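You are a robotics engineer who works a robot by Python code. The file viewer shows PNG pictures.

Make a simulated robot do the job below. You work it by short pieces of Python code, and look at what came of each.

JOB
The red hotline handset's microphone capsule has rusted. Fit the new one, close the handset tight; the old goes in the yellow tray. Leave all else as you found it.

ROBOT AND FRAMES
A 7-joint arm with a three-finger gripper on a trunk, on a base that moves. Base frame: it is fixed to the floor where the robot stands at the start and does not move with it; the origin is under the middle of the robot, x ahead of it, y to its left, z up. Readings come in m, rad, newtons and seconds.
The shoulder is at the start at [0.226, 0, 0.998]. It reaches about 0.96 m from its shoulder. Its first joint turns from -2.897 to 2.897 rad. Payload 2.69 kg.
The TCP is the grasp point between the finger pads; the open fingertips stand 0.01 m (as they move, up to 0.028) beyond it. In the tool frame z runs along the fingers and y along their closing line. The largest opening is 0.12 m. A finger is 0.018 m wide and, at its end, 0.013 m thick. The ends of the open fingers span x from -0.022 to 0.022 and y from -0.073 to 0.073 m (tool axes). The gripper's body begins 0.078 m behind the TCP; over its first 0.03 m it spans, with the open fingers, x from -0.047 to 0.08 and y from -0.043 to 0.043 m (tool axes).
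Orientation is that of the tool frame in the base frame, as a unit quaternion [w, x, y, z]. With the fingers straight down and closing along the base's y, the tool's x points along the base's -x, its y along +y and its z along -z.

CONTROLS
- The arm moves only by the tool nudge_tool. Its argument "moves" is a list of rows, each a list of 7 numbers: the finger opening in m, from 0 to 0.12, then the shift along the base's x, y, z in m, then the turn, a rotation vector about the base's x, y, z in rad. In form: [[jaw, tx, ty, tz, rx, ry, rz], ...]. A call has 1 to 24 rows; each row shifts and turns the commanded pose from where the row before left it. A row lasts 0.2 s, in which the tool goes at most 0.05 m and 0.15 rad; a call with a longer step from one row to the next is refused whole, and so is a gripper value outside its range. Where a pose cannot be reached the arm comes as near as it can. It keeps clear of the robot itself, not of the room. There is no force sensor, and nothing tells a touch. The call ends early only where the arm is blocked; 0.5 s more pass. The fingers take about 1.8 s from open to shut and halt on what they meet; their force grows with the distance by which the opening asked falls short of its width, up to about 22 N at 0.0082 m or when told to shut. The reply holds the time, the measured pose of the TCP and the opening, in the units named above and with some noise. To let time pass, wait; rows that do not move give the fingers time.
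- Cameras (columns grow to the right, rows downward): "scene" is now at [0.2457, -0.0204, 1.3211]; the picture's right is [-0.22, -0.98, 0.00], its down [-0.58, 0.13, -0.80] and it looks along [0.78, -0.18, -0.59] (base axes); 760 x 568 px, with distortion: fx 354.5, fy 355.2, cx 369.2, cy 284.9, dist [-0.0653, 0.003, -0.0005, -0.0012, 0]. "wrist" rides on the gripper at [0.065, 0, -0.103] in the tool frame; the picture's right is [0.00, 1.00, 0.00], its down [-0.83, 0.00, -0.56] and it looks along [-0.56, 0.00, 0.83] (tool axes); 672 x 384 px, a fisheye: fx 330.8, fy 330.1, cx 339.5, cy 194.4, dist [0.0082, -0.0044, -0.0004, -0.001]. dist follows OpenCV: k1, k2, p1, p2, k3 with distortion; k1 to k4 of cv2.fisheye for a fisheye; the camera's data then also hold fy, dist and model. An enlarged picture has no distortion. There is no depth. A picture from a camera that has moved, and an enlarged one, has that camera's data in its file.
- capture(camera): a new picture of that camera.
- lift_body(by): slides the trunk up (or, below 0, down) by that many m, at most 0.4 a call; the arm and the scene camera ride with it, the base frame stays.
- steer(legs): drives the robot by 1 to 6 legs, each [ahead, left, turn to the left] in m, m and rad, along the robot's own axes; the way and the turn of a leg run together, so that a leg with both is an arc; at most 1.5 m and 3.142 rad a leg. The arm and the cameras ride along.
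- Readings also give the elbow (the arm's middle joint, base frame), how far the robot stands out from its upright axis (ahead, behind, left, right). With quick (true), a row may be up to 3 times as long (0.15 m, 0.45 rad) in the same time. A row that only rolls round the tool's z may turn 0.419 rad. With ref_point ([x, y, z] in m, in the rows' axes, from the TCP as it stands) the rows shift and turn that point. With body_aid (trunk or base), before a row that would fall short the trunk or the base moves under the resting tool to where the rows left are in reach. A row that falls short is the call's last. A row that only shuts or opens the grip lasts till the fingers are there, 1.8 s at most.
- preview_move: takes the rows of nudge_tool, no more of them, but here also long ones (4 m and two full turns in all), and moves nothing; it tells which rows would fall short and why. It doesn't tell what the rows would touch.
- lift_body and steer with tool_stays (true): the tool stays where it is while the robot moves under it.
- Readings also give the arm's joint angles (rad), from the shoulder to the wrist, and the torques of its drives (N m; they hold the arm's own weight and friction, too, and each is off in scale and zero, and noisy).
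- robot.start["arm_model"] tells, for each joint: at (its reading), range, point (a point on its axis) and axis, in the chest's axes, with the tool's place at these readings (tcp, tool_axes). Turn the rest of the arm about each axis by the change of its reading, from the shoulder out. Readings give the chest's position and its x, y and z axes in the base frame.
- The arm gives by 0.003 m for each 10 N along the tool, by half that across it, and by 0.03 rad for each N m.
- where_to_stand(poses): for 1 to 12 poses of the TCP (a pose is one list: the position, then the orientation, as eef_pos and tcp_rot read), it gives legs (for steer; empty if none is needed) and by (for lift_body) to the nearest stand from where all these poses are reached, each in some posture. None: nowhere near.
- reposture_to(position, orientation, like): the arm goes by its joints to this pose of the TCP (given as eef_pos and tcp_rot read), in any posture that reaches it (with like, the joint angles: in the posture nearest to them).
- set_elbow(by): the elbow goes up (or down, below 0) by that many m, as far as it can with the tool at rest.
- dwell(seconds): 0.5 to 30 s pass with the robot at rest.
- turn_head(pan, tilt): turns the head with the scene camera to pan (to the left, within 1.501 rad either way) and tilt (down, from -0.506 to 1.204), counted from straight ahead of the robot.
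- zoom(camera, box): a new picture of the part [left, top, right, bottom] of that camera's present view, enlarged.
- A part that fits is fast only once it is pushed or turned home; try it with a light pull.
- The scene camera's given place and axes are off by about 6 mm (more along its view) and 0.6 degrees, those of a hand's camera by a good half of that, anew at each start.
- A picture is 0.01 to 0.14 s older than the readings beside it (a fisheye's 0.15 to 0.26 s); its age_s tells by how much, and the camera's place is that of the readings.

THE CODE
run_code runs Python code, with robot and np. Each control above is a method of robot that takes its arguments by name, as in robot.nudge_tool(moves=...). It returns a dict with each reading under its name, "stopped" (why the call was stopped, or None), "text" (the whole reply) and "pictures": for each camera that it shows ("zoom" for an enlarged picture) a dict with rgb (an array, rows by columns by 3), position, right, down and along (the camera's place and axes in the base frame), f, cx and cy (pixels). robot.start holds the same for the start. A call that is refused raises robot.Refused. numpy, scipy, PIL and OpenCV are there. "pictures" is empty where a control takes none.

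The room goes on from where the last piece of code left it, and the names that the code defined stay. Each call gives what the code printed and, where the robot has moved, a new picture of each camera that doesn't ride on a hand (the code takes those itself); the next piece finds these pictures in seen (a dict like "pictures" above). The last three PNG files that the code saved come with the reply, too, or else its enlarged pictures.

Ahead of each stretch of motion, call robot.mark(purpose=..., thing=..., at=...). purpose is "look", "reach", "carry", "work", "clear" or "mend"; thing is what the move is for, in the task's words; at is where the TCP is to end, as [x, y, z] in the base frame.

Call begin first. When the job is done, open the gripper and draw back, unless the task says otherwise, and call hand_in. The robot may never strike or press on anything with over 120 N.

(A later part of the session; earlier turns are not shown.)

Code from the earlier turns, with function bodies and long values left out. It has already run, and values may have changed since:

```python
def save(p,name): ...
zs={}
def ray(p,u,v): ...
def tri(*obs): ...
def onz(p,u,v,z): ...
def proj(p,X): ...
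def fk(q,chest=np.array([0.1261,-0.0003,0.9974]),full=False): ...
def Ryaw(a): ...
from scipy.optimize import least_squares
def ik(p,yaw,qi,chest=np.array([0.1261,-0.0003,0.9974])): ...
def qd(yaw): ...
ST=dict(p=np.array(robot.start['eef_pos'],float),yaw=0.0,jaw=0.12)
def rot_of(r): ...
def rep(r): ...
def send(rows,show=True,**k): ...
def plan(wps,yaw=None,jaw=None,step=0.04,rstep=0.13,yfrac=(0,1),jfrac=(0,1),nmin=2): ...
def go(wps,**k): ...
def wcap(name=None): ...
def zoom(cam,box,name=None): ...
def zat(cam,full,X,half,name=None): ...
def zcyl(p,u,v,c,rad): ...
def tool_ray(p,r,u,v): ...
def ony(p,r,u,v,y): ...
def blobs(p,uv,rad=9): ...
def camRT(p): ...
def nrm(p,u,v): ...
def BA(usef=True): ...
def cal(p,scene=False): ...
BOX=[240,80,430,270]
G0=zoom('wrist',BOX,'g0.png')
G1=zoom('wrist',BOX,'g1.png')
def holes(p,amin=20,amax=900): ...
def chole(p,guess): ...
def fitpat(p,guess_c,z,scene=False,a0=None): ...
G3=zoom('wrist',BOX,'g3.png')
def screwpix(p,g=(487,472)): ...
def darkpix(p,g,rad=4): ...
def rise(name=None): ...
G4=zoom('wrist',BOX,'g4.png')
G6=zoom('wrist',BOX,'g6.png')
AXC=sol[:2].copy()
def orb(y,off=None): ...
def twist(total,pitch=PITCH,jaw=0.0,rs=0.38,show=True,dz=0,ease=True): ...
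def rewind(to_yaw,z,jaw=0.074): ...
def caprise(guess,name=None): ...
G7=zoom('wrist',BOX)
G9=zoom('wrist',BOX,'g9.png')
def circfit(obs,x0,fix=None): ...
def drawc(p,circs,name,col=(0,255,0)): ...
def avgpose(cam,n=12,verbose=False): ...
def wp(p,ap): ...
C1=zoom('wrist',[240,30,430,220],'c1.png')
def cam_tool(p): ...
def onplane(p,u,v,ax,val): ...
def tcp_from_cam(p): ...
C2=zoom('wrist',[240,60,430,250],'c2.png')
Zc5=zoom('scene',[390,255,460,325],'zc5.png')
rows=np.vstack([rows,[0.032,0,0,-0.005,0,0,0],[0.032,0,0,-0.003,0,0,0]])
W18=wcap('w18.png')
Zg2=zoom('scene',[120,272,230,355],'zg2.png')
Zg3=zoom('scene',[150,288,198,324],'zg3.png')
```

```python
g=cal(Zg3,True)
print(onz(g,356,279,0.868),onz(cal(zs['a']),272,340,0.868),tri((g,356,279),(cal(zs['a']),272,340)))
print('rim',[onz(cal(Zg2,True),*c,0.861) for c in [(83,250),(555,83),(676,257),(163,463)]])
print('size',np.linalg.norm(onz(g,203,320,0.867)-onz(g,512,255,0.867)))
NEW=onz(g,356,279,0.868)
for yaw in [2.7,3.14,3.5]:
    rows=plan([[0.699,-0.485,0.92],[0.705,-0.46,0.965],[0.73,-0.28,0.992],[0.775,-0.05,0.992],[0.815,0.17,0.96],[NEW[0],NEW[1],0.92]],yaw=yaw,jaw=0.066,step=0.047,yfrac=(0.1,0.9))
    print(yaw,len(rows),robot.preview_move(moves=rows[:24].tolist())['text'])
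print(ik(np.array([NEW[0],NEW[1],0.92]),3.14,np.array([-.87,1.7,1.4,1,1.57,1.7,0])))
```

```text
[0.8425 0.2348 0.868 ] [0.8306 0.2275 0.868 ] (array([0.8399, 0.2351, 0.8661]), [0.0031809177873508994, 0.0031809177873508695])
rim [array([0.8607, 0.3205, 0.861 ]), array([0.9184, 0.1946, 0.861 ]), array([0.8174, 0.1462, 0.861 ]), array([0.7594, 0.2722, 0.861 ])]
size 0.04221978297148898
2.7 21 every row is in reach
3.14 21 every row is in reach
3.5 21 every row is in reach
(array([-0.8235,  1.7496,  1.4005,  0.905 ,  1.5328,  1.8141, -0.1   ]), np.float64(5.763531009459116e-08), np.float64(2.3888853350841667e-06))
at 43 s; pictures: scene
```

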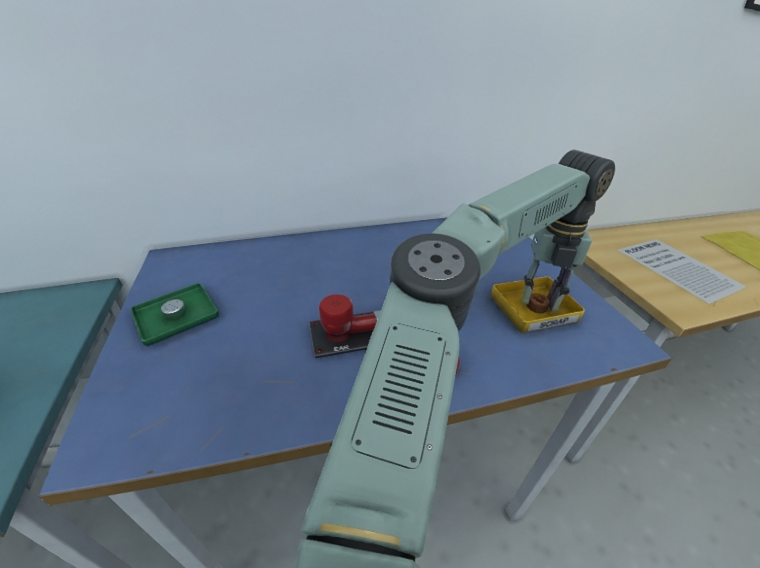

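```python
robot.mark(purpose='clear',thing='rusted microphone capsule in the yellow tray',at=[0.699,-0.485,0.93])
send([[0.058,0,0,0.0015,0,0,0]])
NEW=np.array([0.841,0.235,0.868])
robot.mark(purpose='reach',thing='new microphone capsule',at=[NEW[0],NEW[1],0.891])
r19=go([[0.699,-0.485,0.92],[0.705,-0.46,0.965],[0.73,-0.28,0.992],[0.775,-0.05,0.992],[0.82,0.18,0.958],[NEW[0],NEW[1],0.915]],yaw=3.3,jaw=0.066,step=0.047,yfrac=(0.1,0.9),jfrac=(0.3,1))
rd=robot.dwell(seconds=0.5); rep(rd)
N0=zoom('wrist',[240,50,430,240],'n0.png'); W19=wcap('w19.png')
Zy3=zoom('scene',[480,265,600,345],'zy3.png')
```

```text
t 44.2 pos [0.699, -0.4849, 0.8915] err mm [0.  0.1 1. ] yaw 2.7 roterr [-0.002  0.     0.002] grip 0.0578 stop None
   q [0.389, 1.78, 1.583, 0.801, 1.41, 1.707, -0.761] tau [-0.09, 23.78, -6.69, -1.37, 0.07, -0.1, -0.01] chest z 0.9976
t 48.8 pos [0.8403, 0.2344, 0.9144] err mm [-0.7 -0.6 -0.6] yaw 3.3 roterr [-0.004  0.002  0.002] grip 0.0658 stop None
   q [-0.836, 1.77, 1.461, 0.922, 1.473, 1.78, -0.265] tau [-0.93, 22.74, -6.94, -0.5, 0.14, -0.11, -0.08] chest z 0.9999
t 49.3 pos [0.8401, 0.2345, 0.9146] err mm [-0.9 -0.5 -0.4] yaw 3.3 roterr [ 0.002  0.    -0.   ] grip 0.0658 stop None
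   q [-0.84, 1.772, 1.461, 0.927, 1.475, 1.778, -0.267] tau [-0.37, 22.95, -7.36, -0.29, 0.06, -0.09, -0.07] chest z 0.9999
at 49 s; pictures: scene, n0.png, w19.png, zy3.png
```

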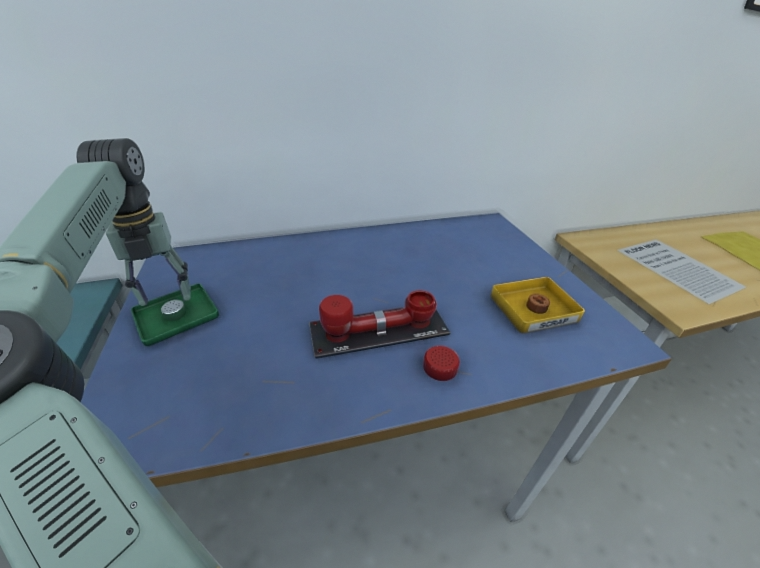

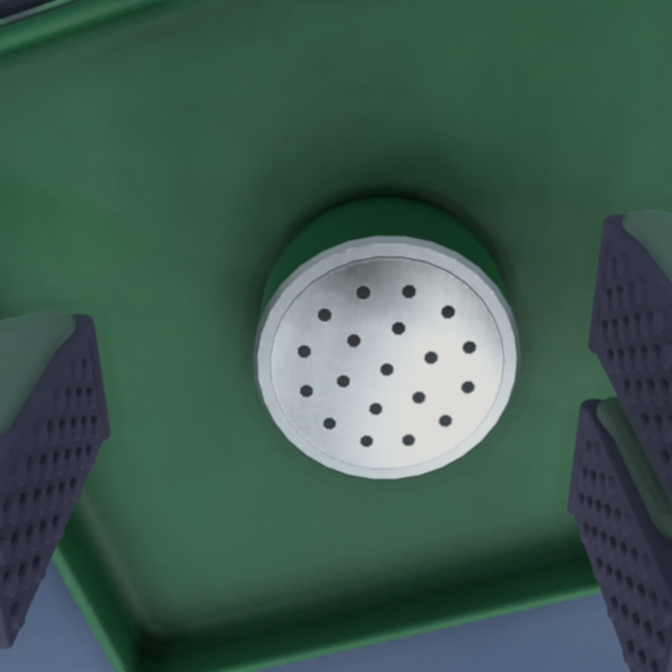

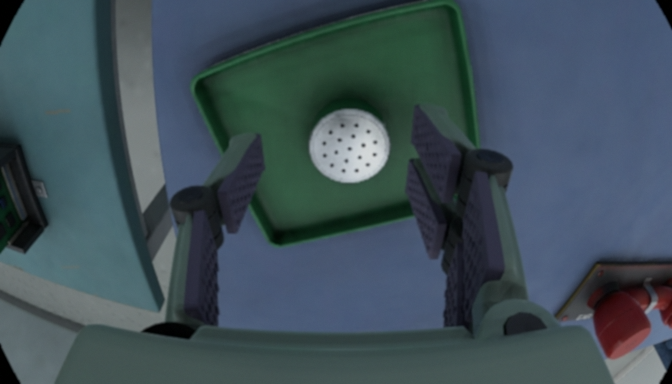

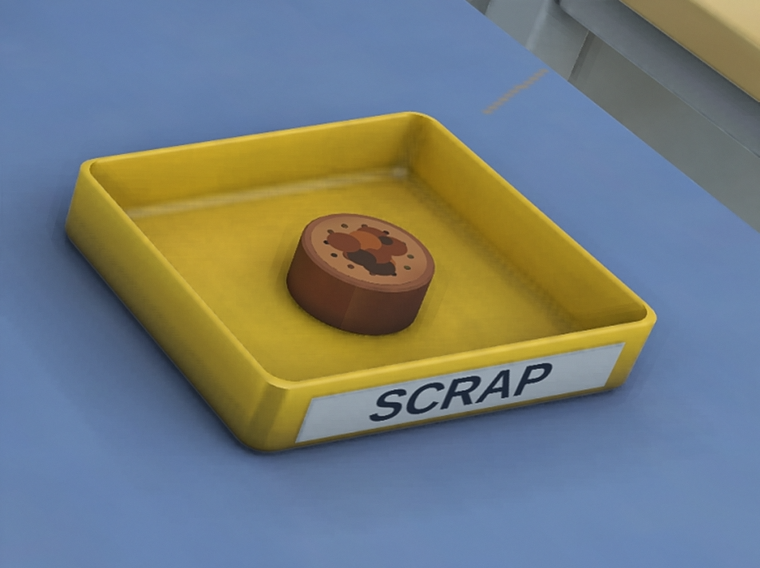

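```python
pts=[(272,361),(503,370),(387,257),(387,468)]
print(circfit([(cal(N0),pts)],[.84,.235,.868,.018],{3:(0.018,1e-5)}))
for z_ in [0.866,0.868,0.870]: print(onz(cal(N0),386.5,369.5,z_),onz(cal(Zg3,True),356,279,z_))
print('tool new',circfit([(cam_tool(N0),pts)],[0,0,.047,.018],{3:(0.018,1e-5)}))
print('tool old hover',circfit([(cam_tool(C1),[(224,398),(461,405),(343,293),(345,516)])],[0,0,.047,.018],{3:(0.018,1e-5)}))
print('tool old held',circfit([(cam_tool(C2),[(207,343),(483,350),(345,229),(345,477)])],[0,0,.027,.018],{3:(0.018,1e-5)}))
print(tcp_from_cam(N0)[0])
Zk=zoom('scene',[397,280,447,320],'zk.png')
```

```text
(array([0.8333, 0.2274, 0.8685, 0.018 ]), np.float64(0.0202973098166543))
[0.832  0.2273 0.866 ] [0.8452 0.236  0.866 ]
[0.8329 0.2275 0.868 ] [0.8425 0.2348 0.868 ]
[0.8339 0.2277 0.87  ] [0.8398 0.2337 0.87  ]
tool new (array([-0.0081,  0.0067,  0.0473,  0.018 ]), np.float64(0.02369773887504432))
tool old hover (array([-0.0005, -0.0003,  0.0422,  0.018 ]), np.float64(0.08230477487745019))
tool old held (array([-0.0003,  0.0002,  0.0219,  0.018 ]), np.float64(0.023336650354084238))
[0.8403 0.2352 0.9158]
at 49 s; pictures: zk.png
```

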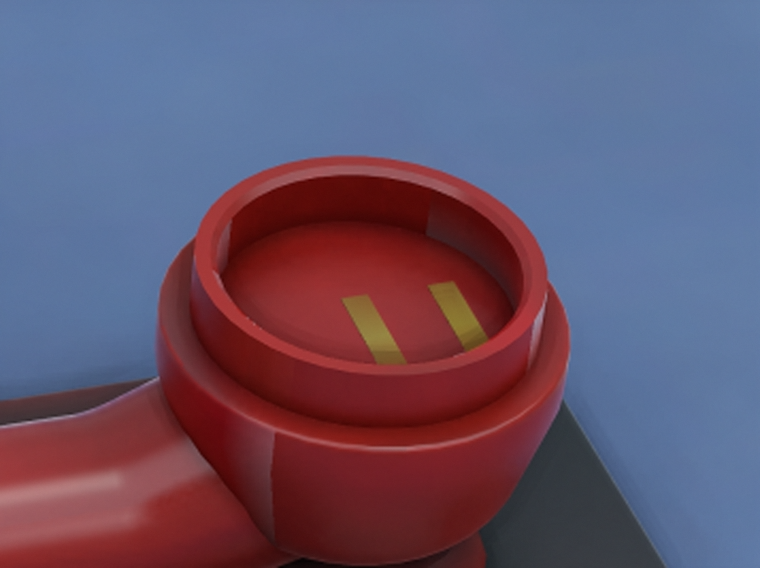

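```python
d=Ryaw(ST['yaw'])@np.array([-0.0078,0.0065,0.0248]); print(d,ST['p']+d)
robot.mark(purpose='reach',thing='new microphone capsule',at=(ST['p']+d).tolist())
r20=send([[0.066,d[0]*.55,d[1]*.55,d[2]*.25,0,0,0],[0.058,d[0]*.45,d[1]*.45,d[2]*.4,0,0,0],[0.058,0,0,d[2]*.35,0,0,0],[0.058,0,0,0,0,0,0],[0.032,0,0,0,0,0,0]])
N1=zoom('wrist',[240,60,430,250],'n1.png'); Zg4=zoom('scene',[135,265,215,335],'zg4.png')
```

```text
[-0.0067 -0.0076 -0.0248] [0.8343 0.2274 0.8902]
t 51.2 pos [0.8345, 0.2266, 0.8922] err mm [ 0.2 -0.8  2. ] yaw 3.3 roterr [ 0.002  0.    -0.   ] grip 0.0405 stop None
   q [-0.878, 1.738, 1.47, 1.03, 1.48, 1.744, -0.325] tau [-0.43, 21.72, -7.95, -0.62, 0.12, -0.01, -0.04] chest z 0.9999
at 51 s; pictures: scene, n1.png, zg4.png
```

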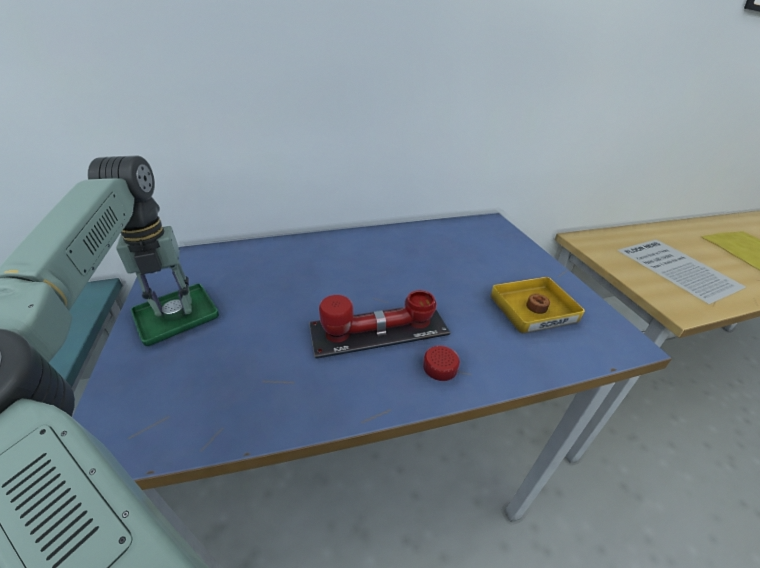

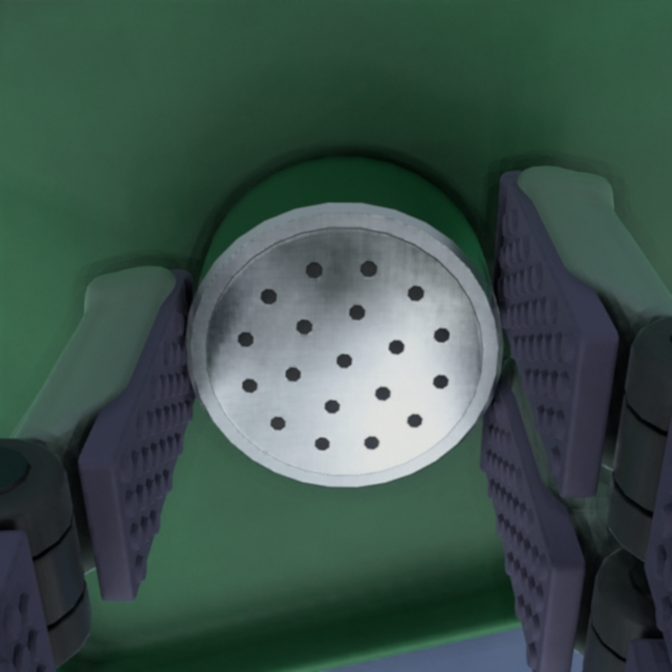

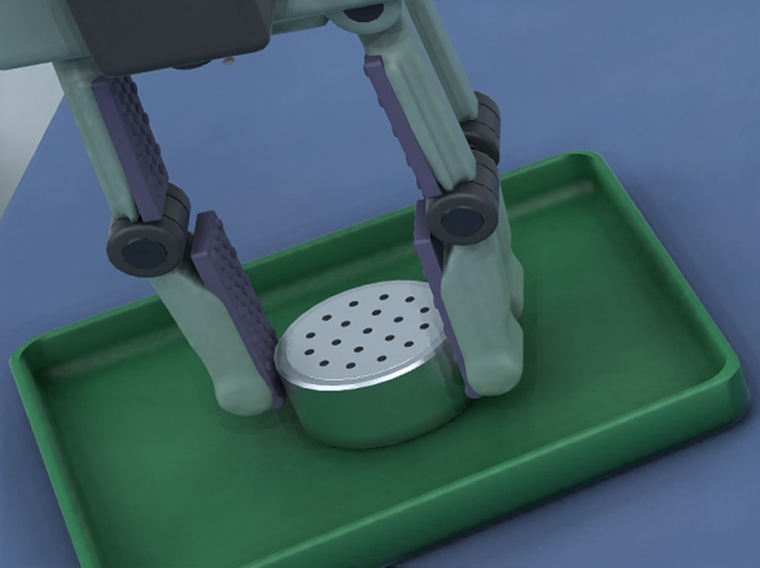

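```python
x,y,z=ST['p']
robot.mark(purpose='carry',thing='new microphone capsule into the mouth socket',at=[*AXC,0.939])
r21=go([[x,y,z+0.025],[x-0.012,y-0.035,0.965],[0.775,0.02,0.995],[0.728,-0.17,0.992],[0.7125,-0.228,0.975],[0.7117,-0.233,0.955]],yaw=2.7,step=0.045,yfrac=(0.1,0.85))
rd=robot.dwell(seconds=0.5); rep(rd)
N2=zoom('wrist',[240,60,430,250],'n2.png'); Zc6=zoom('scene',[392,268,452,328],'zc6.png')
print(tcp_from_cam(N2)[0])
```

```text
t 54.6 pos [0.7123, -0.2339, 0.9552] err mm [ 0.6 -0.9  0.2] yaw 2.7 roterr [-0.002  0.     0.   ] grip 0.0405 stop None
   q [-0.347, 1.873, 1.384, 1.508, 1.274, 1.768, -0.777] tau [-0.59, 17.37, -9.41, -1.85, 0.03, -0.14, 0.0] chest z 0.9982
t 55.1 pos [0.7129, -0.2347, 0.9567] err mm [ 1.2 -1.7  1.7] yaw 2.7 roterr [-0.002  0.     0.   ] grip 0.0405 stop None
   q [-0.349, 1.874, 1.382, 1.508, 1.272, 1.768, -0.777] tau [-0.18, 17.99, -9.05, -2.51, 0.07, -0.04, -0.01] chest z 0.9982
[ 0.713  -0.2331  0.9555]
at 55 s; pictures: scene, n2.png, zc6.png
```

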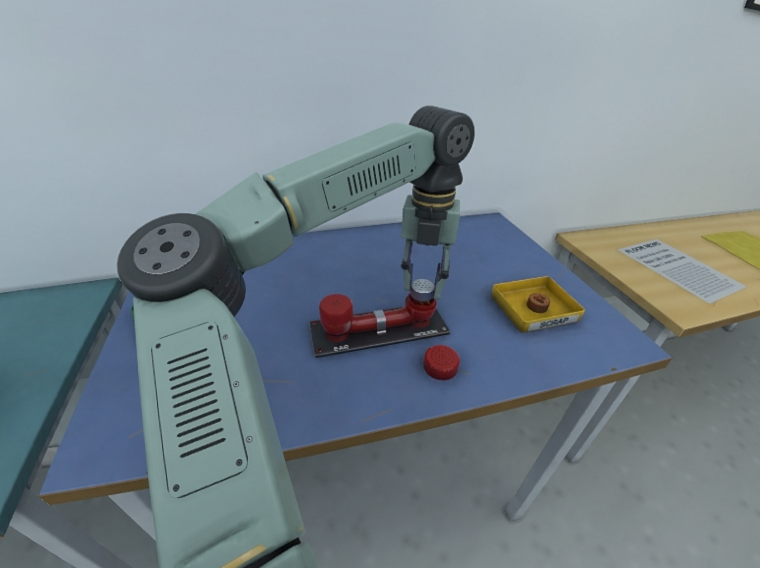

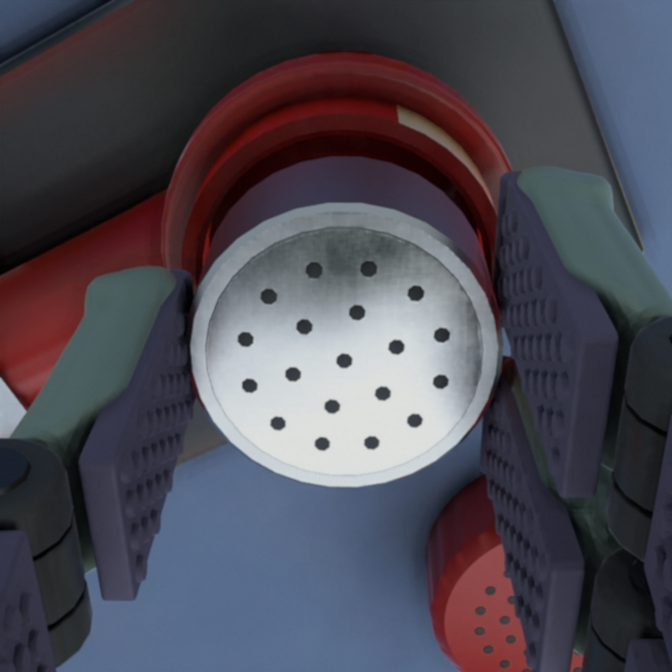

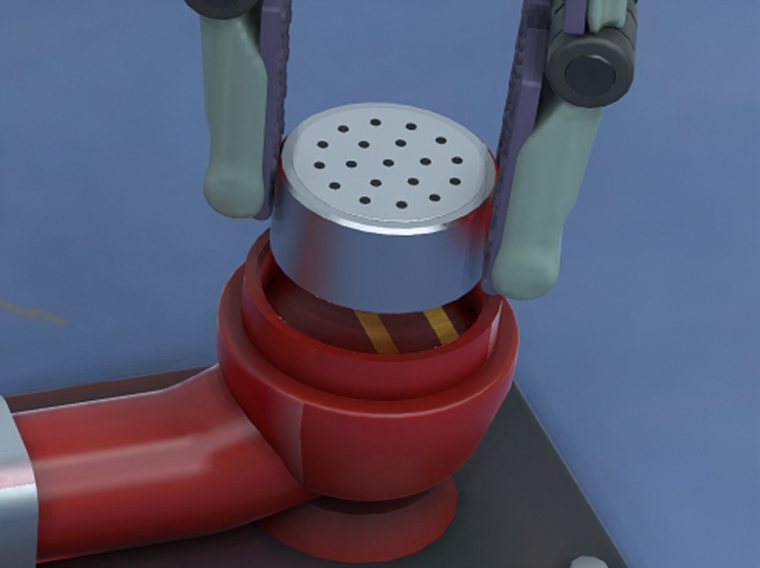

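```python
# collar's outer top edge & the bright patch corner as seen in the tool frame
def patch(p,uv): return ray(cam_tool(p),*uv)
# bright patch upper-left corner (on collar wall): C1 (394,218), C2 (398,138), C3(390,205), N2 (397,105)
for nm,p,uv,zt in [('C1',C1,(394,218),0.958),('C2',C2,(398,138),0.9393),('N2',N2,(397,105),0.955)]:
    print(nm,[onplane(cam_tool(p),*uv,2,zt+0.0008-0.897+dz) for dz in (-0.001,0,0.001)])
# scene: capsule centre relative to the collar
def shift(p): return circfit([(cal(p,True),pts_)],[.712,-.233,.905,.025],{2:(0.9078,1e-5),3:(0.025,1e-5)})
pts_=[(243,273),(503,288),(375,357),(280,326),(470,333)]
print(shift(Zc6))
for z_ in [0.932,0.933,0.934,0.935]: print(onz(cal(Zc6,True),388.5,162.5,z_))
print('new held',circfit([(cam_tool(N2),[(206,341),(482,348),(345,226),(345,475)])],[0,0,.027,.018],{3:(0.018,1e-5)}))
for zz in (0.047,0.048,0.049):
    print('collar in tool',circfit([(cam_tool(N2),[(345,131),(215,222),(478,225),(270,156),(420,156)])],[0,0,.048,.022],{2:(zz,1e-5),3:(0.0222,1e-5)}))
drawc(cam_tool(N2),[(-0.0002,0.0002,0.048,0.0222),(-0.0002,0.0002,0.048,0.025),(-0.0002,0.0002,0.0585,0.03)],'o1.png')
drawc(cam_tool(C1),[(-0.0005,-0.0003,0.0515,0.0222),(-0.0005,-0.0003,0.0515,0.025),(-0.0005,-0.0003,0.062,0.03)],'o2.png')
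```

```text
C1 [array([0.0233, 0.0078, 0.0608]), array([0.023 , 0.0079, 0.0618]), array([0.0228, 0.0079, 0.0628])]
C2 [array([0.023 , 0.0075, 0.0421]), array([0.0227, 0.0076, 0.0431]), array([0.0224, 0.0076, 0.0441])]
N2 [array([0.0234, 0.008 , 0.0578]), array([0.0231, 0.008 , 0.0588]), array([0.0229, 0.008 , 0.0598])]
(array([ 0.713 , -0.2341,  0.9078,  0.025 ]), np.float64(0.2389506339933858))
[ 0.7162 -0.2363  0.932 ]
[ 0.715  -0.2358  0.933 ]
[ 0.7137 -0.2352  0.934 ]
[ 0.7125 -0.2347  0.935 ]
new held (array([0.0001, 0.0001, 0.0219, 0.018 ]), np.float64(0.0005021422200468314))
collar in tool (array([-0.0003,  0.0003,  0.047 ,  0.0222]), np.float64(0.4969770192830084))
collar in tool (array([-0.0006,  0.0002,  0.048 ,  0.0222]), np.float64(0.46474050585351534))
collar in tool (array([-0.0008,  0.0002,  0.049 ,  0.0222]), np.float64(0.432362415527784))
at 55 s; pictures: o1.png, o2.png
```

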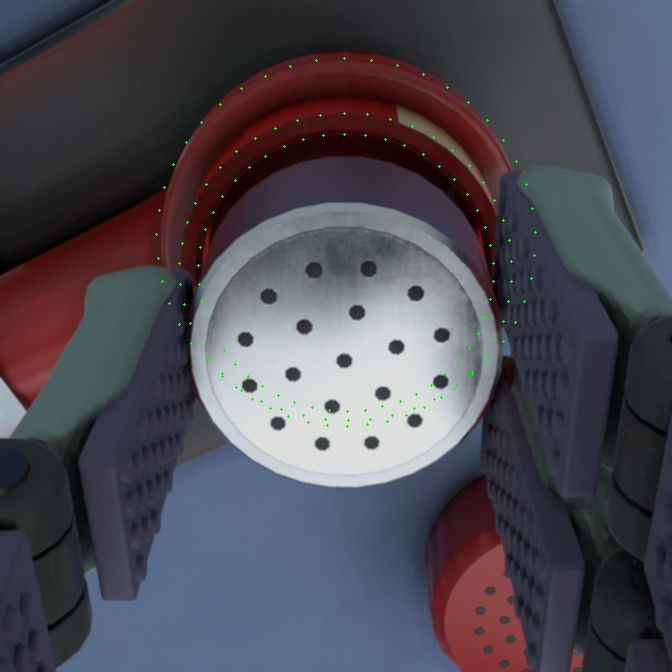

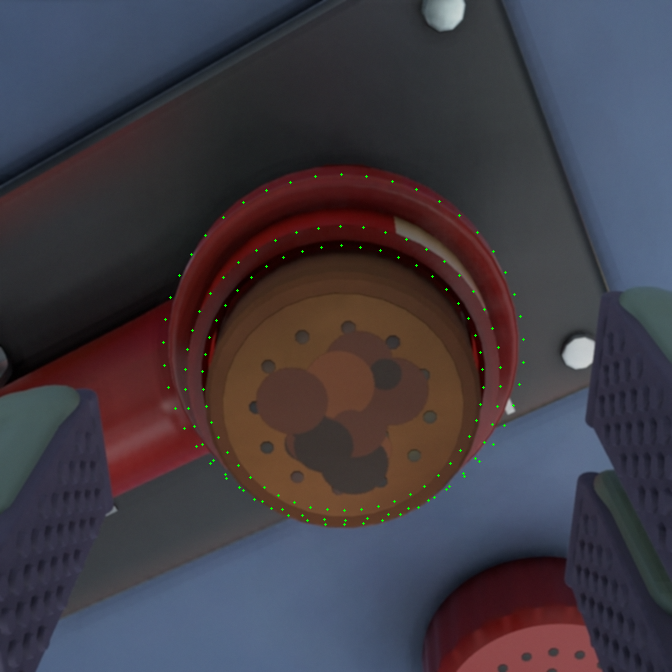

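```python
robot.mark(purpose='work',thing='seat the new microphone capsule in the socket',at=[0.7113,-0.2325,0.938])
r22=send([[0.032,-0.0004,0.0005,-0.004,0,0,0],[0.032,0,0,-0.005,0,0,0],[0.032,0,0,-0.005,0,0,0],[0.032,0,0,-0.004,0,0,0],[0.032,0,0,0,0,0,0]])
N3=zoom('wrist',[240,60,430,250],'n3.png'); Zc7=zoom('scene',[392,268,452,328],'zc7.png')
print(tcp_from_cam(N3)[0])
```

```text
t 56.2 pos [0.7117, -0.2331, 0.939] err mm [ 0.4 -0.6  2. ] yaw 2.7 roterr [0. 0. 0.] grip 0.0405 stop None
   q [-0.358, 1.854, 1.401, 1.536, 1.29, 1.744, -0.787] tau [-0.52, 16.97, -8.14, -1.66, 0.01, -0.08, -0.07] chest z 0.9983
[ 0.7111 -0.2329  0.9384]
at 56 s; pictures: scene, n3.png, zc7.png
```

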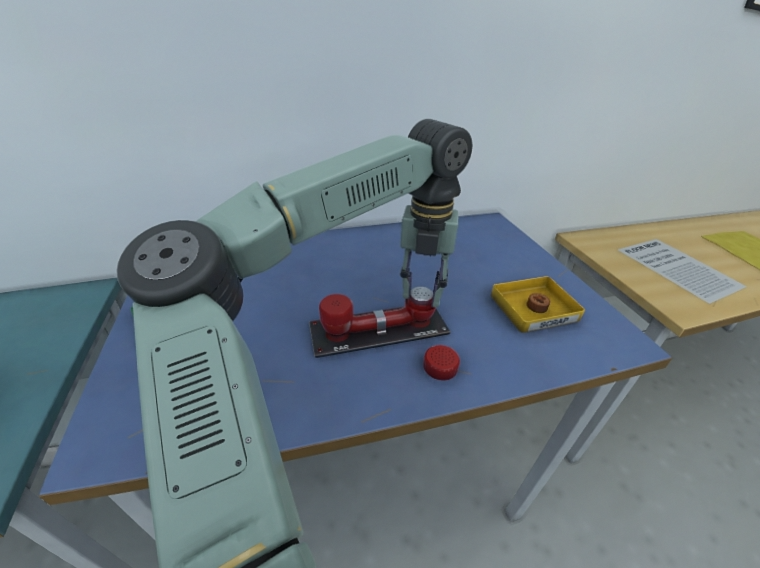

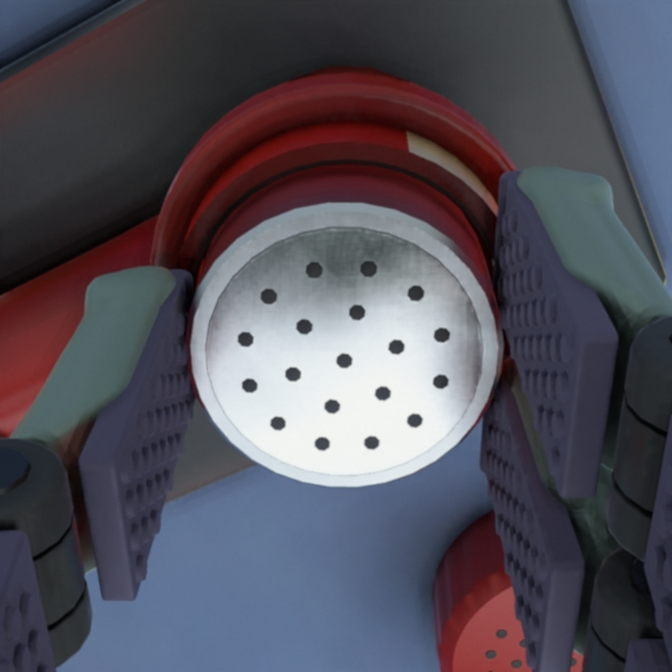

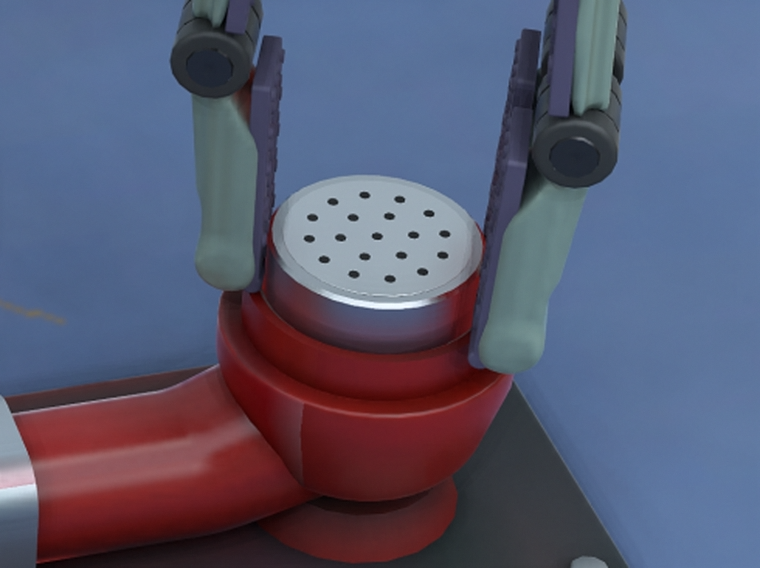

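```python
x,y,z=ST['p']
robot.mark(purpose='clear',thing='new microphone capsule',at=[x,y,0.965])
send([[0.06,0,0,0.002,0,0,0]])
robot.mark(purpose='reach',thing='mouthpiece cap on the table',at=[0.6003,-0.2347,0.8775])
rows=plan([[x,y,0.955],[x-0.02,y,0.971],[0.635,-0.2345,0.955],[0.603,-0.2347,0.92],[0.6003,-0.2347,0.90],[0.6003,-0.2347,0.8775]],yaw=3.8,jaw=0.08,step=0.032,yfrac=(0.1,0.8),jfrac=(0.15,1))
r23=send(np.vstack([rows,[0.08,0,0,0,0,0,0]]))
P0=zoom('wrist',BOX,'p0.png'); Zc8=zoom('scene',[392,268,452,328],'zc8.png'); Zd3=zoom('scene',[400,300,500,400],'zd3.png')
print(chole(P0,[345,345]))
```

```text
t 57.3 pos [0.7117, -0.2329, 0.9402] err mm [ 0.4 -0.4  1.2] yaw 2.7 roterr [0. 0. 0.] grip 0.0594 stop None
   q [-0.358, 1.855, 1.4, 1.536, 1.288, 1.745, -0.785] tau [-0.07, 17.24, -9.22, -2.35, 0.07, -0.1, -0.02] chest z 0.9982
t 60.3 pos [0.6011, -0.2359, 0.8779] err mm [ 0.8 -1.2  0.4] yaw 3.8 roterr [ 0.005  0.004 -0.003] grip 0.0797 stop None
   q [-0.464, 1.888, 1.464, 1.963, 1.236, 1.55, -2.168] tau [-0.63, 13.74, -9.56, -2.24, 0.14, -0.12, 0.02] chest z 0.9962
[339.6775 354.0761]
at 60 s; pictures: scene, p0.png, zc8.png, zd3.png
```

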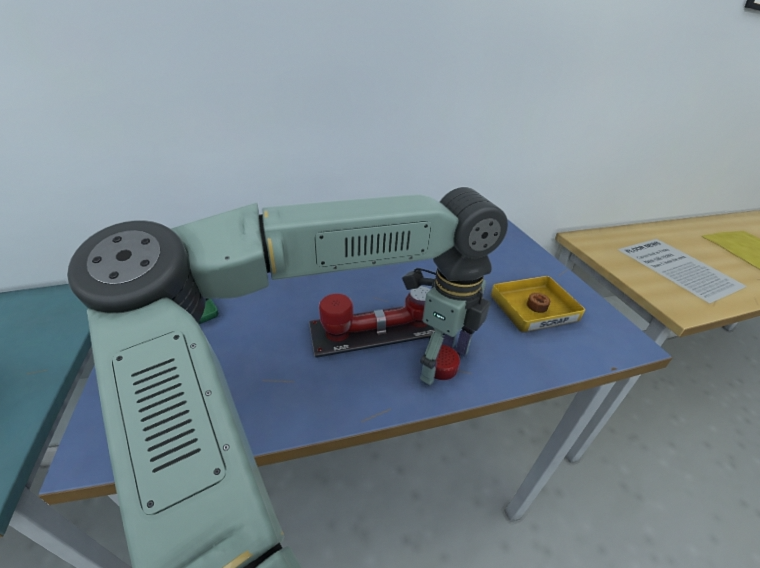

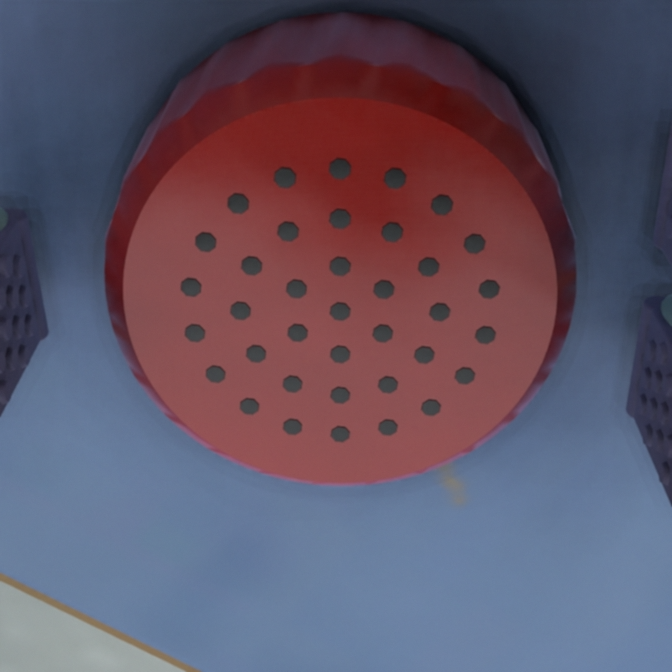

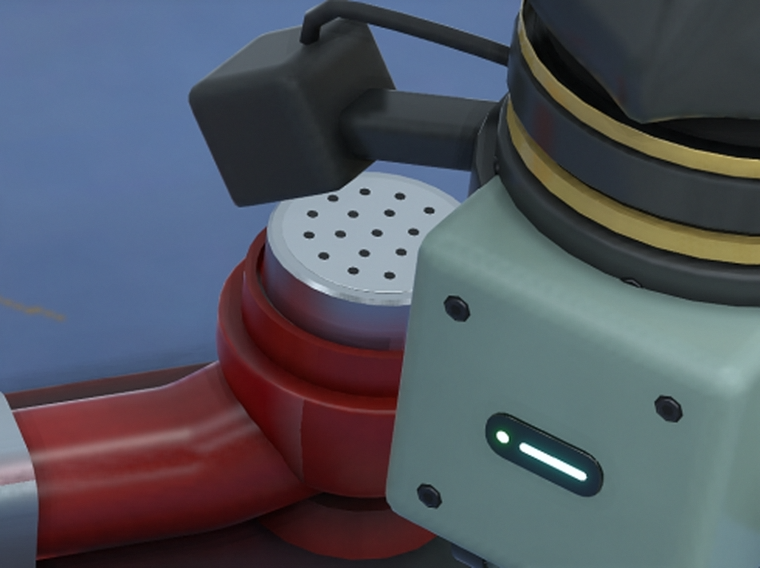

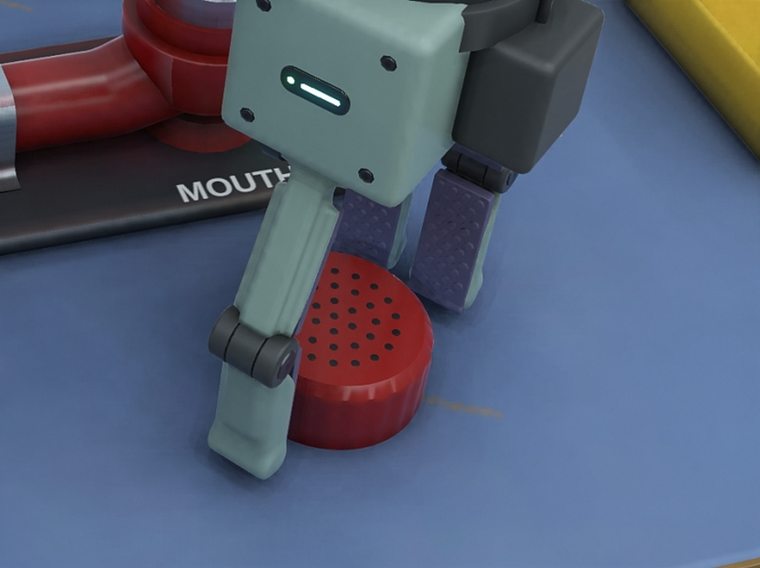

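```python
def cap_in_tool(p):
    h=holes(p,amin=100); q=cam_tool(p); P=np.array([onz(q,u,v,0.007)[:2] for u,v,_ in h]); c=np.median(P,axis=0)
    keep=np.linalg.norm(P-c,axis=1)<0.024; h=h[keep]; P=P[keep]; c=P[np.argmin(np.linalg.norm(P-P.mean(0),axis=1))]
    rad=np.round(np.linalg.norm(P-c,axis=1)/0.006); outer=h[rad==3]
    def f(x):
        return np.array([np.linalg.norm(onz(q,u,v,x[2])[:2]-x[:2])-0.018*k/3 for (u,v,_),k in zip(h,rad) if k>0])/0.0001
    s=least_squares(f,[*c,0.007],x_scale=0.001); x=s.x
    P=np.array([onz(q,u,v,x[2])[:2] for u,v,_ in h])-x[:2]; an=np.arctan2(P[:,1],P[:,0])
    a6=np.angle(np.exp(6j*an[rad==1]).sum())/6; a18=np.angle(np.exp(18j*an[rad==3]).sum())/18
    return np.round(x*1000,2),round(a6,3),round(a18,4),len(h)
for nm,p in [('G0',G0),('G1',G1),('G3',G3),('G4',G4),('G6',G6),('G7',G7),('G9',G9),('P0',P0)]: print(nm,cap_in_tool(p))
rd=robot.dwell(seconds=0.5); rep(rd)
P1=zoom('wrist',BOX,'p1.png'); print(cap_in_tool(P1),tcp_from_cam(P1)[0])
```

```text
G0 (array([0.05, 0.32, 5.38]), np.float64(-0.289), np.float64(0.0587), 37)
G1 (array([0.18, 0.34, 5.32]), np.float64(-0.287), np.float64(0.0616), 37)
G3 (array([0.19, 0.27, 5.37]), np.float64(-0.285), np.float64(0.0632), 37)
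G4 (array([ 0.56, -0.15,  5.81]), np.float64(0.393), np.float64(0.0427), 37)
G6 (array([ 0.4 , -0.17,  5.98]), np.float64(0.386), np.float64(0.0372), 37)
G7 (array([1.21, 0.33, 5.95]), np.float64(0.014), np.float64(0.0131), 37)
G9 (array([1.1 , 0.28, 6.12]), np.float64(0.014), np.float64(0.014), 37)
P0 (array([ 1.18, -0.29, 12.64]), np.float64(0.014), np.float64(0.0142), 37)
t 60.8 pos [0.5993, -0.2349, 0.8801] err mm [-1.  -0.2  2.6] yaw 3.8 roterr [ 0.004  0.001 -0.003] grip 0.0797 stop None
   q [-0.466, 1.888, 1.463, 1.963, 1.236, 1.55, -2.166] tau [-0.37, 13.91, -9.05, -2.85, 0.09, -0.06, -0.02] chest z 0.9962
(array([ 0.58, -0.06,  8.99]), np.float64(0.014), np.float64(0.0134), 37) [ 0.6002 -0.2346  0.8788]
at 61 s; pictures: scene, p1.png
```

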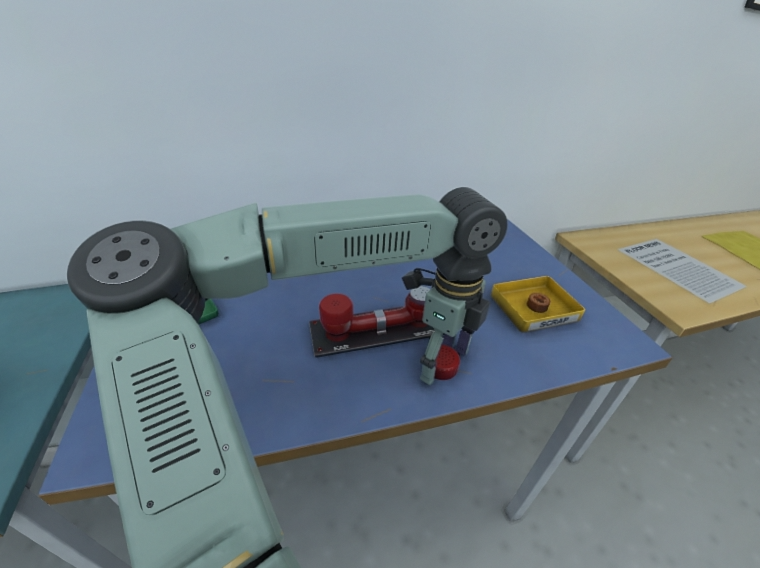

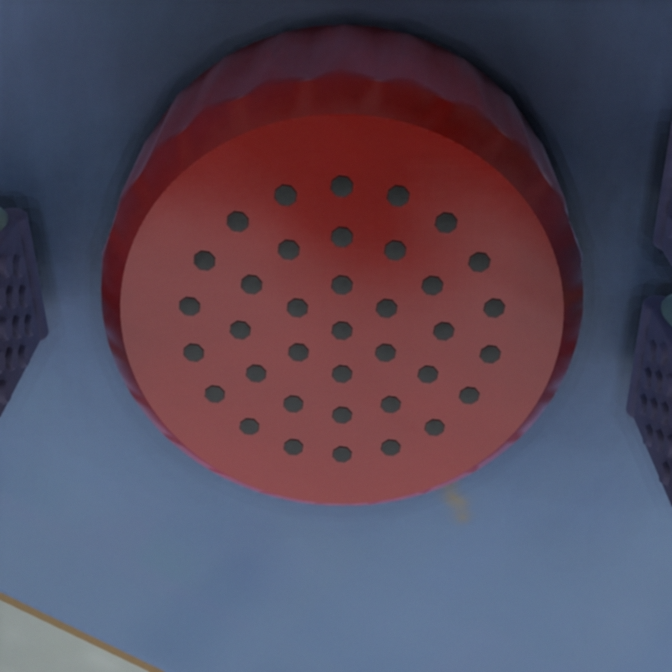

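```python
d=Ryaw(ST['yaw'])@np.array([0.0005,-0.0002,0])
r24=send([[0.07,d[0],d[1],0,0,0,0],[0,0,0,0,0,0,0]])
P2=zoom('wrist',BOX); print(cap_in_tool(P2))
x,y,z=ST['p']
robot.mark(purpose='carry',thing='mouthpiece cap onto the handset',at=[*AXC,0.936])
rows=plan([[x,y,0.905],[x+0.015,y,0.945],[0.665,-0.2337,0.973],[0.706,-0.2333,0.968],[0.7115,-0.2332,0.953]],yaw=4.85,step=0.032,yfrac=(0.2,0.95))
print(robot.preview_move(moves=rows.tolist())['text'])
r25=send(rows)
rd=robot.dwell(seconds=0.5); rep(rd)
P3=zoom('wrist',[240,40,430,230],'p3.png'); print(cap_in_tool(P3),tcp_from_cam(P3)[0])
Zc9=zoom('scene',[392,268,452,328],'zc9.png')
```

```text
t 62.5 pos [0.5994, -0.2345, 0.8802] err mm [-1.2 -0.3  2.7] yaw 3.8 roterr [ 0.005  0.004 -0.003] grip 0.0574 stop None
   q [-0.466, 1.89, 1.463, 1.963, 1.234, 1.55, -2.166] tau [0.31, 13.72, -8.38, -2.37, 0.08, -0.04, -0.05] chest z 0.9963
(array([-0.21,  0.17,  9.21]), np.float64(0.016), np.float64(0.0156), 35)
every row is in reach
t 65.5 pos [0.712, -0.2337, 0.9539] err mm [ 0.5 -0.5  0.9] yaw 4.85 roterr [ 0.  0. -0.] grip 0.0574 stop None
   q [-0.365, 1.995, 1.518, 1.511, 1.148, 1.644, -2.882] tau [0.09, 17.15, -8.73, -3.39, 0.21, -0.03, 0.03] chest z 0.9992
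t 66.0 pos [0.7118, -0.2337, 0.9542] err mm [ 0.3 -0.5  1.2] yaw 4.85 roterr [ 0.  0. -0.] grip 0.0574 stop None
   q [-0.365, 1.997, 1.518, 1.513, 1.148, 1.642, -2.882] tau [-0.4, 17.33, -8.85, -3.53, 0.12, -0.02, -0.04] chest z 0.9992
(array([-0.2 ,  0.17,  9.17]), np.float64(0.015), np.float64(0.0159), 37) [ 0.712  -0.2336  0.9534]
at 66 s; pictures: scene, p3.png, zc9.png
```

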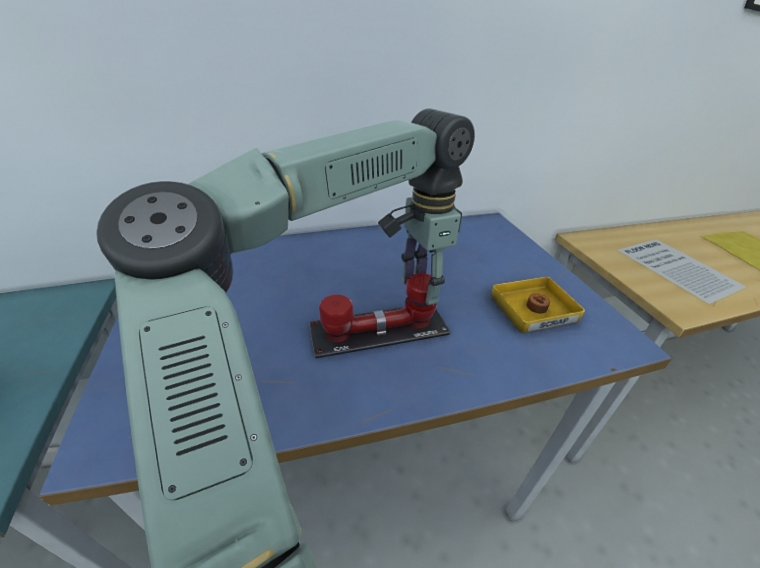

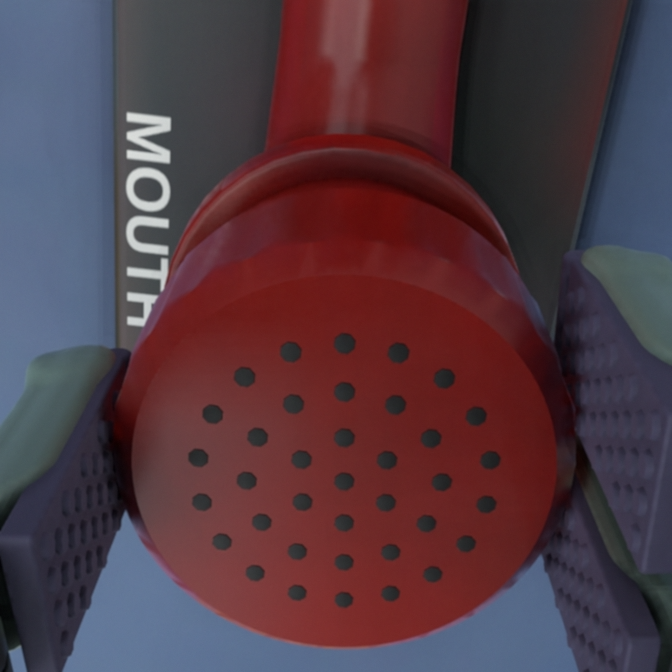

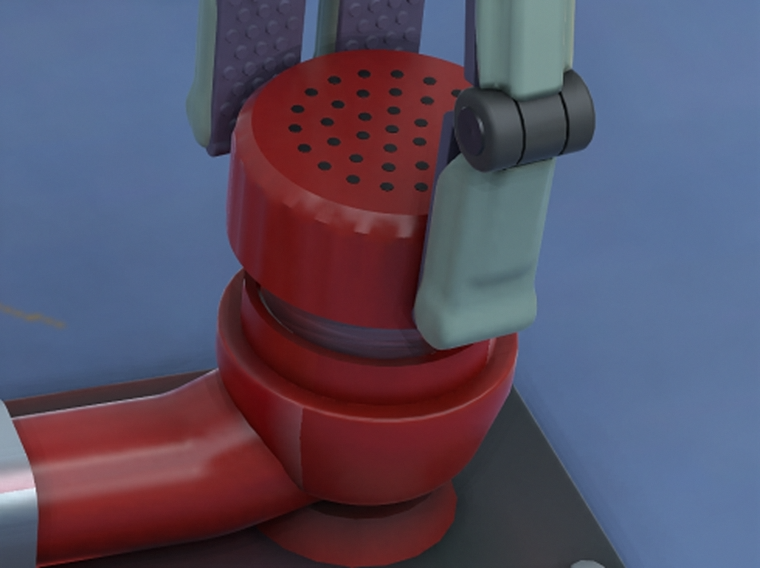

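```python
h=holes(Zc9,amin=30); print(h[np.argsort(np.linalg.norm(h[:,:2]-[391,120],axis=1))[:4]])
pts_=[(243,277),(503,292),(375,361),(280,330),(470,337)]; print(shift(Zc9))
for z_ in [0.9435,0.9445,0.9455]: print(onz(cal(Zc9,True),392,114,z_), onz(cal(Zc9,True),391,135,z_))
drawc(cal(Zc9,True),[(0.713,-0.2343,0.9445,0.018),(0.713,-0.2343,0.9445,0.006),(0.713,-0.2343,0.92,0.0295),(0.713,-0.2343,0.9078,0.025)],'o1.png')
drawc(cam_tool(P3),[(-0.0002,0.0002,0.0567,0.025),(-0.0002,0.0002,0.0567,0.0295),(-0.0002,0.0002,0.0337,0.0295)],'o2.png')
```

```text
[[391.9759 128.5422  83.    ]
 [393.3919 110.      74.    ]
 [364.5325 116.2338  77.    ]
 [389.9518 147.4578  83.    ]]
(array([ 0.7131, -0.2342,  0.9078,  0.025 ]), np.float64(0.24001139649945658))
[ 0.7176 -0.2365  0.9435] [ 0.7114 -0.234   0.9435]
[ 0.7164 -0.2359  0.9445] [ 0.7101 -0.2334  0.9445]
[ 0.7151 -0.2354  0.9455] [ 0.7089 -0.2329  0.9455]
at 66 s; pictures: o1.png, o2.png
```

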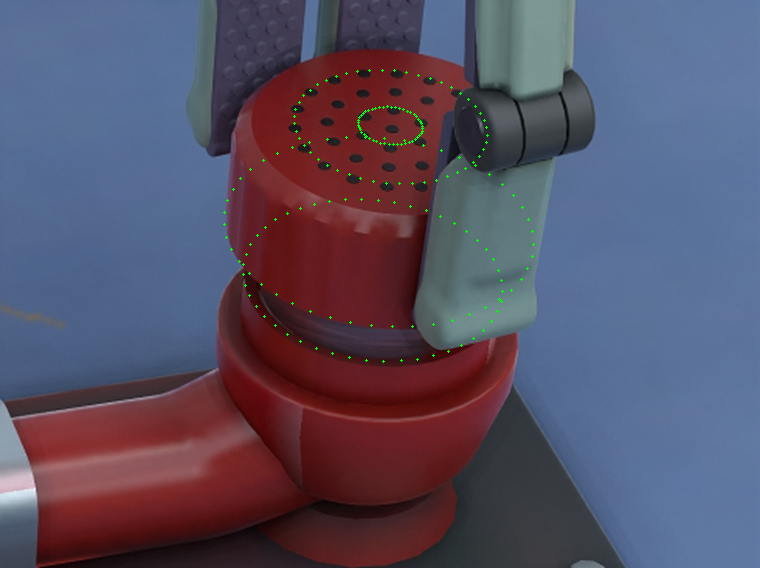

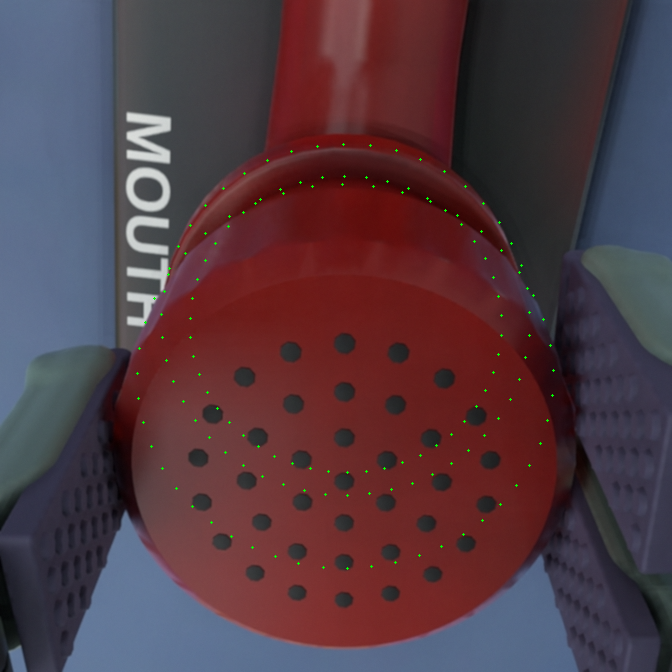

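```python
robot.mark(purpose='work',thing='screw the mouthpiece cap on',at=[*AXC,0.931])
OFF=np.array([-0.0002,-0.0002])
r26=send([[0,0,0.0002,-0.005,0,0,0],[0,0,0,-0.006,0,0,0],[0,0,0,-0.005,0,0,0],[0,0,0,-0.0035,0,0,0],[0,0,0,0,0,0,0]])
cr=caprise([363,249],'zs26.png'); print(cr[:2])
P4=zoom('wrist',BOX,'p4.png'); print(cap_in_tool(P4),tcp_from_cam(P4)[0])
```

```text
t 67.1 pos [0.7113, -0.234, 0.9368] err mm [-0.2 -1.   3.3] yaw 4.85 roterr [-0.     0.003 -0.   ] grip 0.0574 stop None
   q [-0.37, 1.977, 1.536, 1.536, 1.164, 1.616, -2.889] tau [-0.25, 15.18, -7.08, -2.83, 0.2, 0.04, -0.03] chest z 0.9994
(np.float64(4.919215558618158), array([-125.0074, -224.6108]))
(array([-0.21,  0.2 ,  9.28]), np.float64(0.015), np.float64(0.0151), 37) [ 0.7117 -0.2333  0.9371]
at 67 s; pictures: scene, zs26.png, p4.png
```

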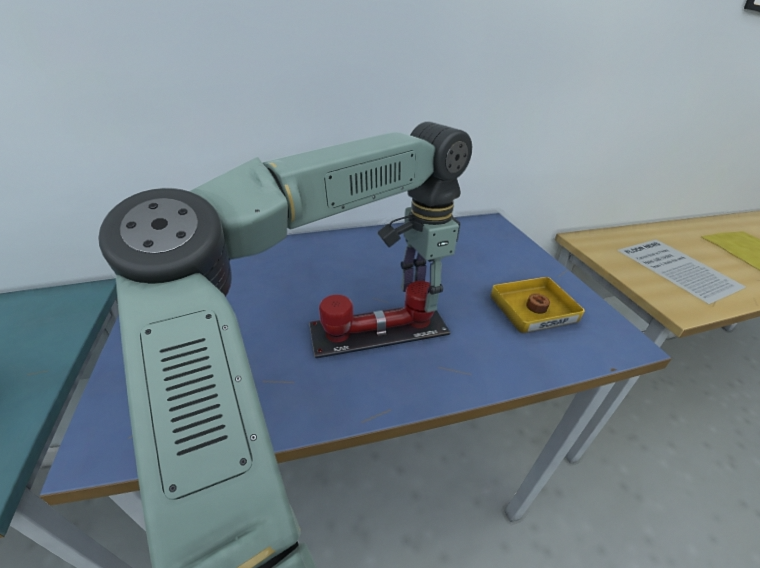

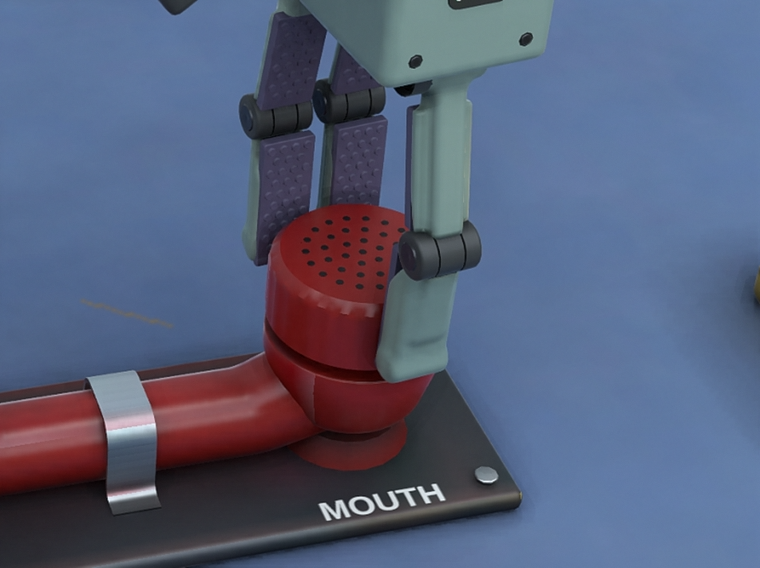

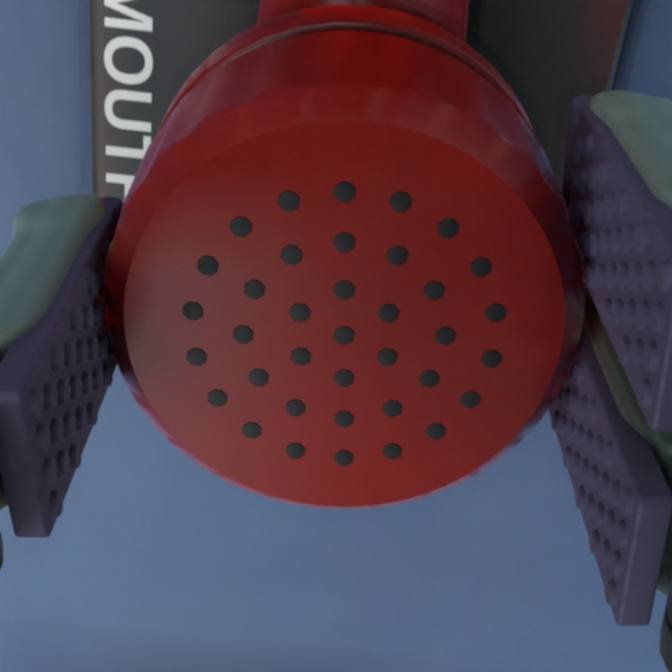

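```python
r27=twist(-2.85)
cr=caprise([362,253],'zs27.png'); print(cr[:2])
P5=zoom('wrist',BOX,'p5.png'); print(cap_in_tool(P5),tcp_from_cam(P5)[0])
```

```text
t 69.3 pos [0.7133, -0.2332, 0.9371] err mm [1.3 0.2 4.5] yaw 2.0 roterr [-0.002 -0.003  0.004] grip 0.0574 stop None
   q [-0.353, 1.81, 1.368, 1.541, 1.335, 1.77, -0.099] tau [-0.51, 15.75, -7.77, -1.44, 0.29, 0.15, -0.02] chest z 0.9994
(np.float64(4.033143477874583), array([-125.2851, -222.4257]))
(array([-0.15,  0.24,  9.22]), np.float64(0.014), np.float64(0.0156), 34) [ 0.7125 -0.2328  0.9361]
at 69 s; pictures: scene, zs27.png, p5.png
```

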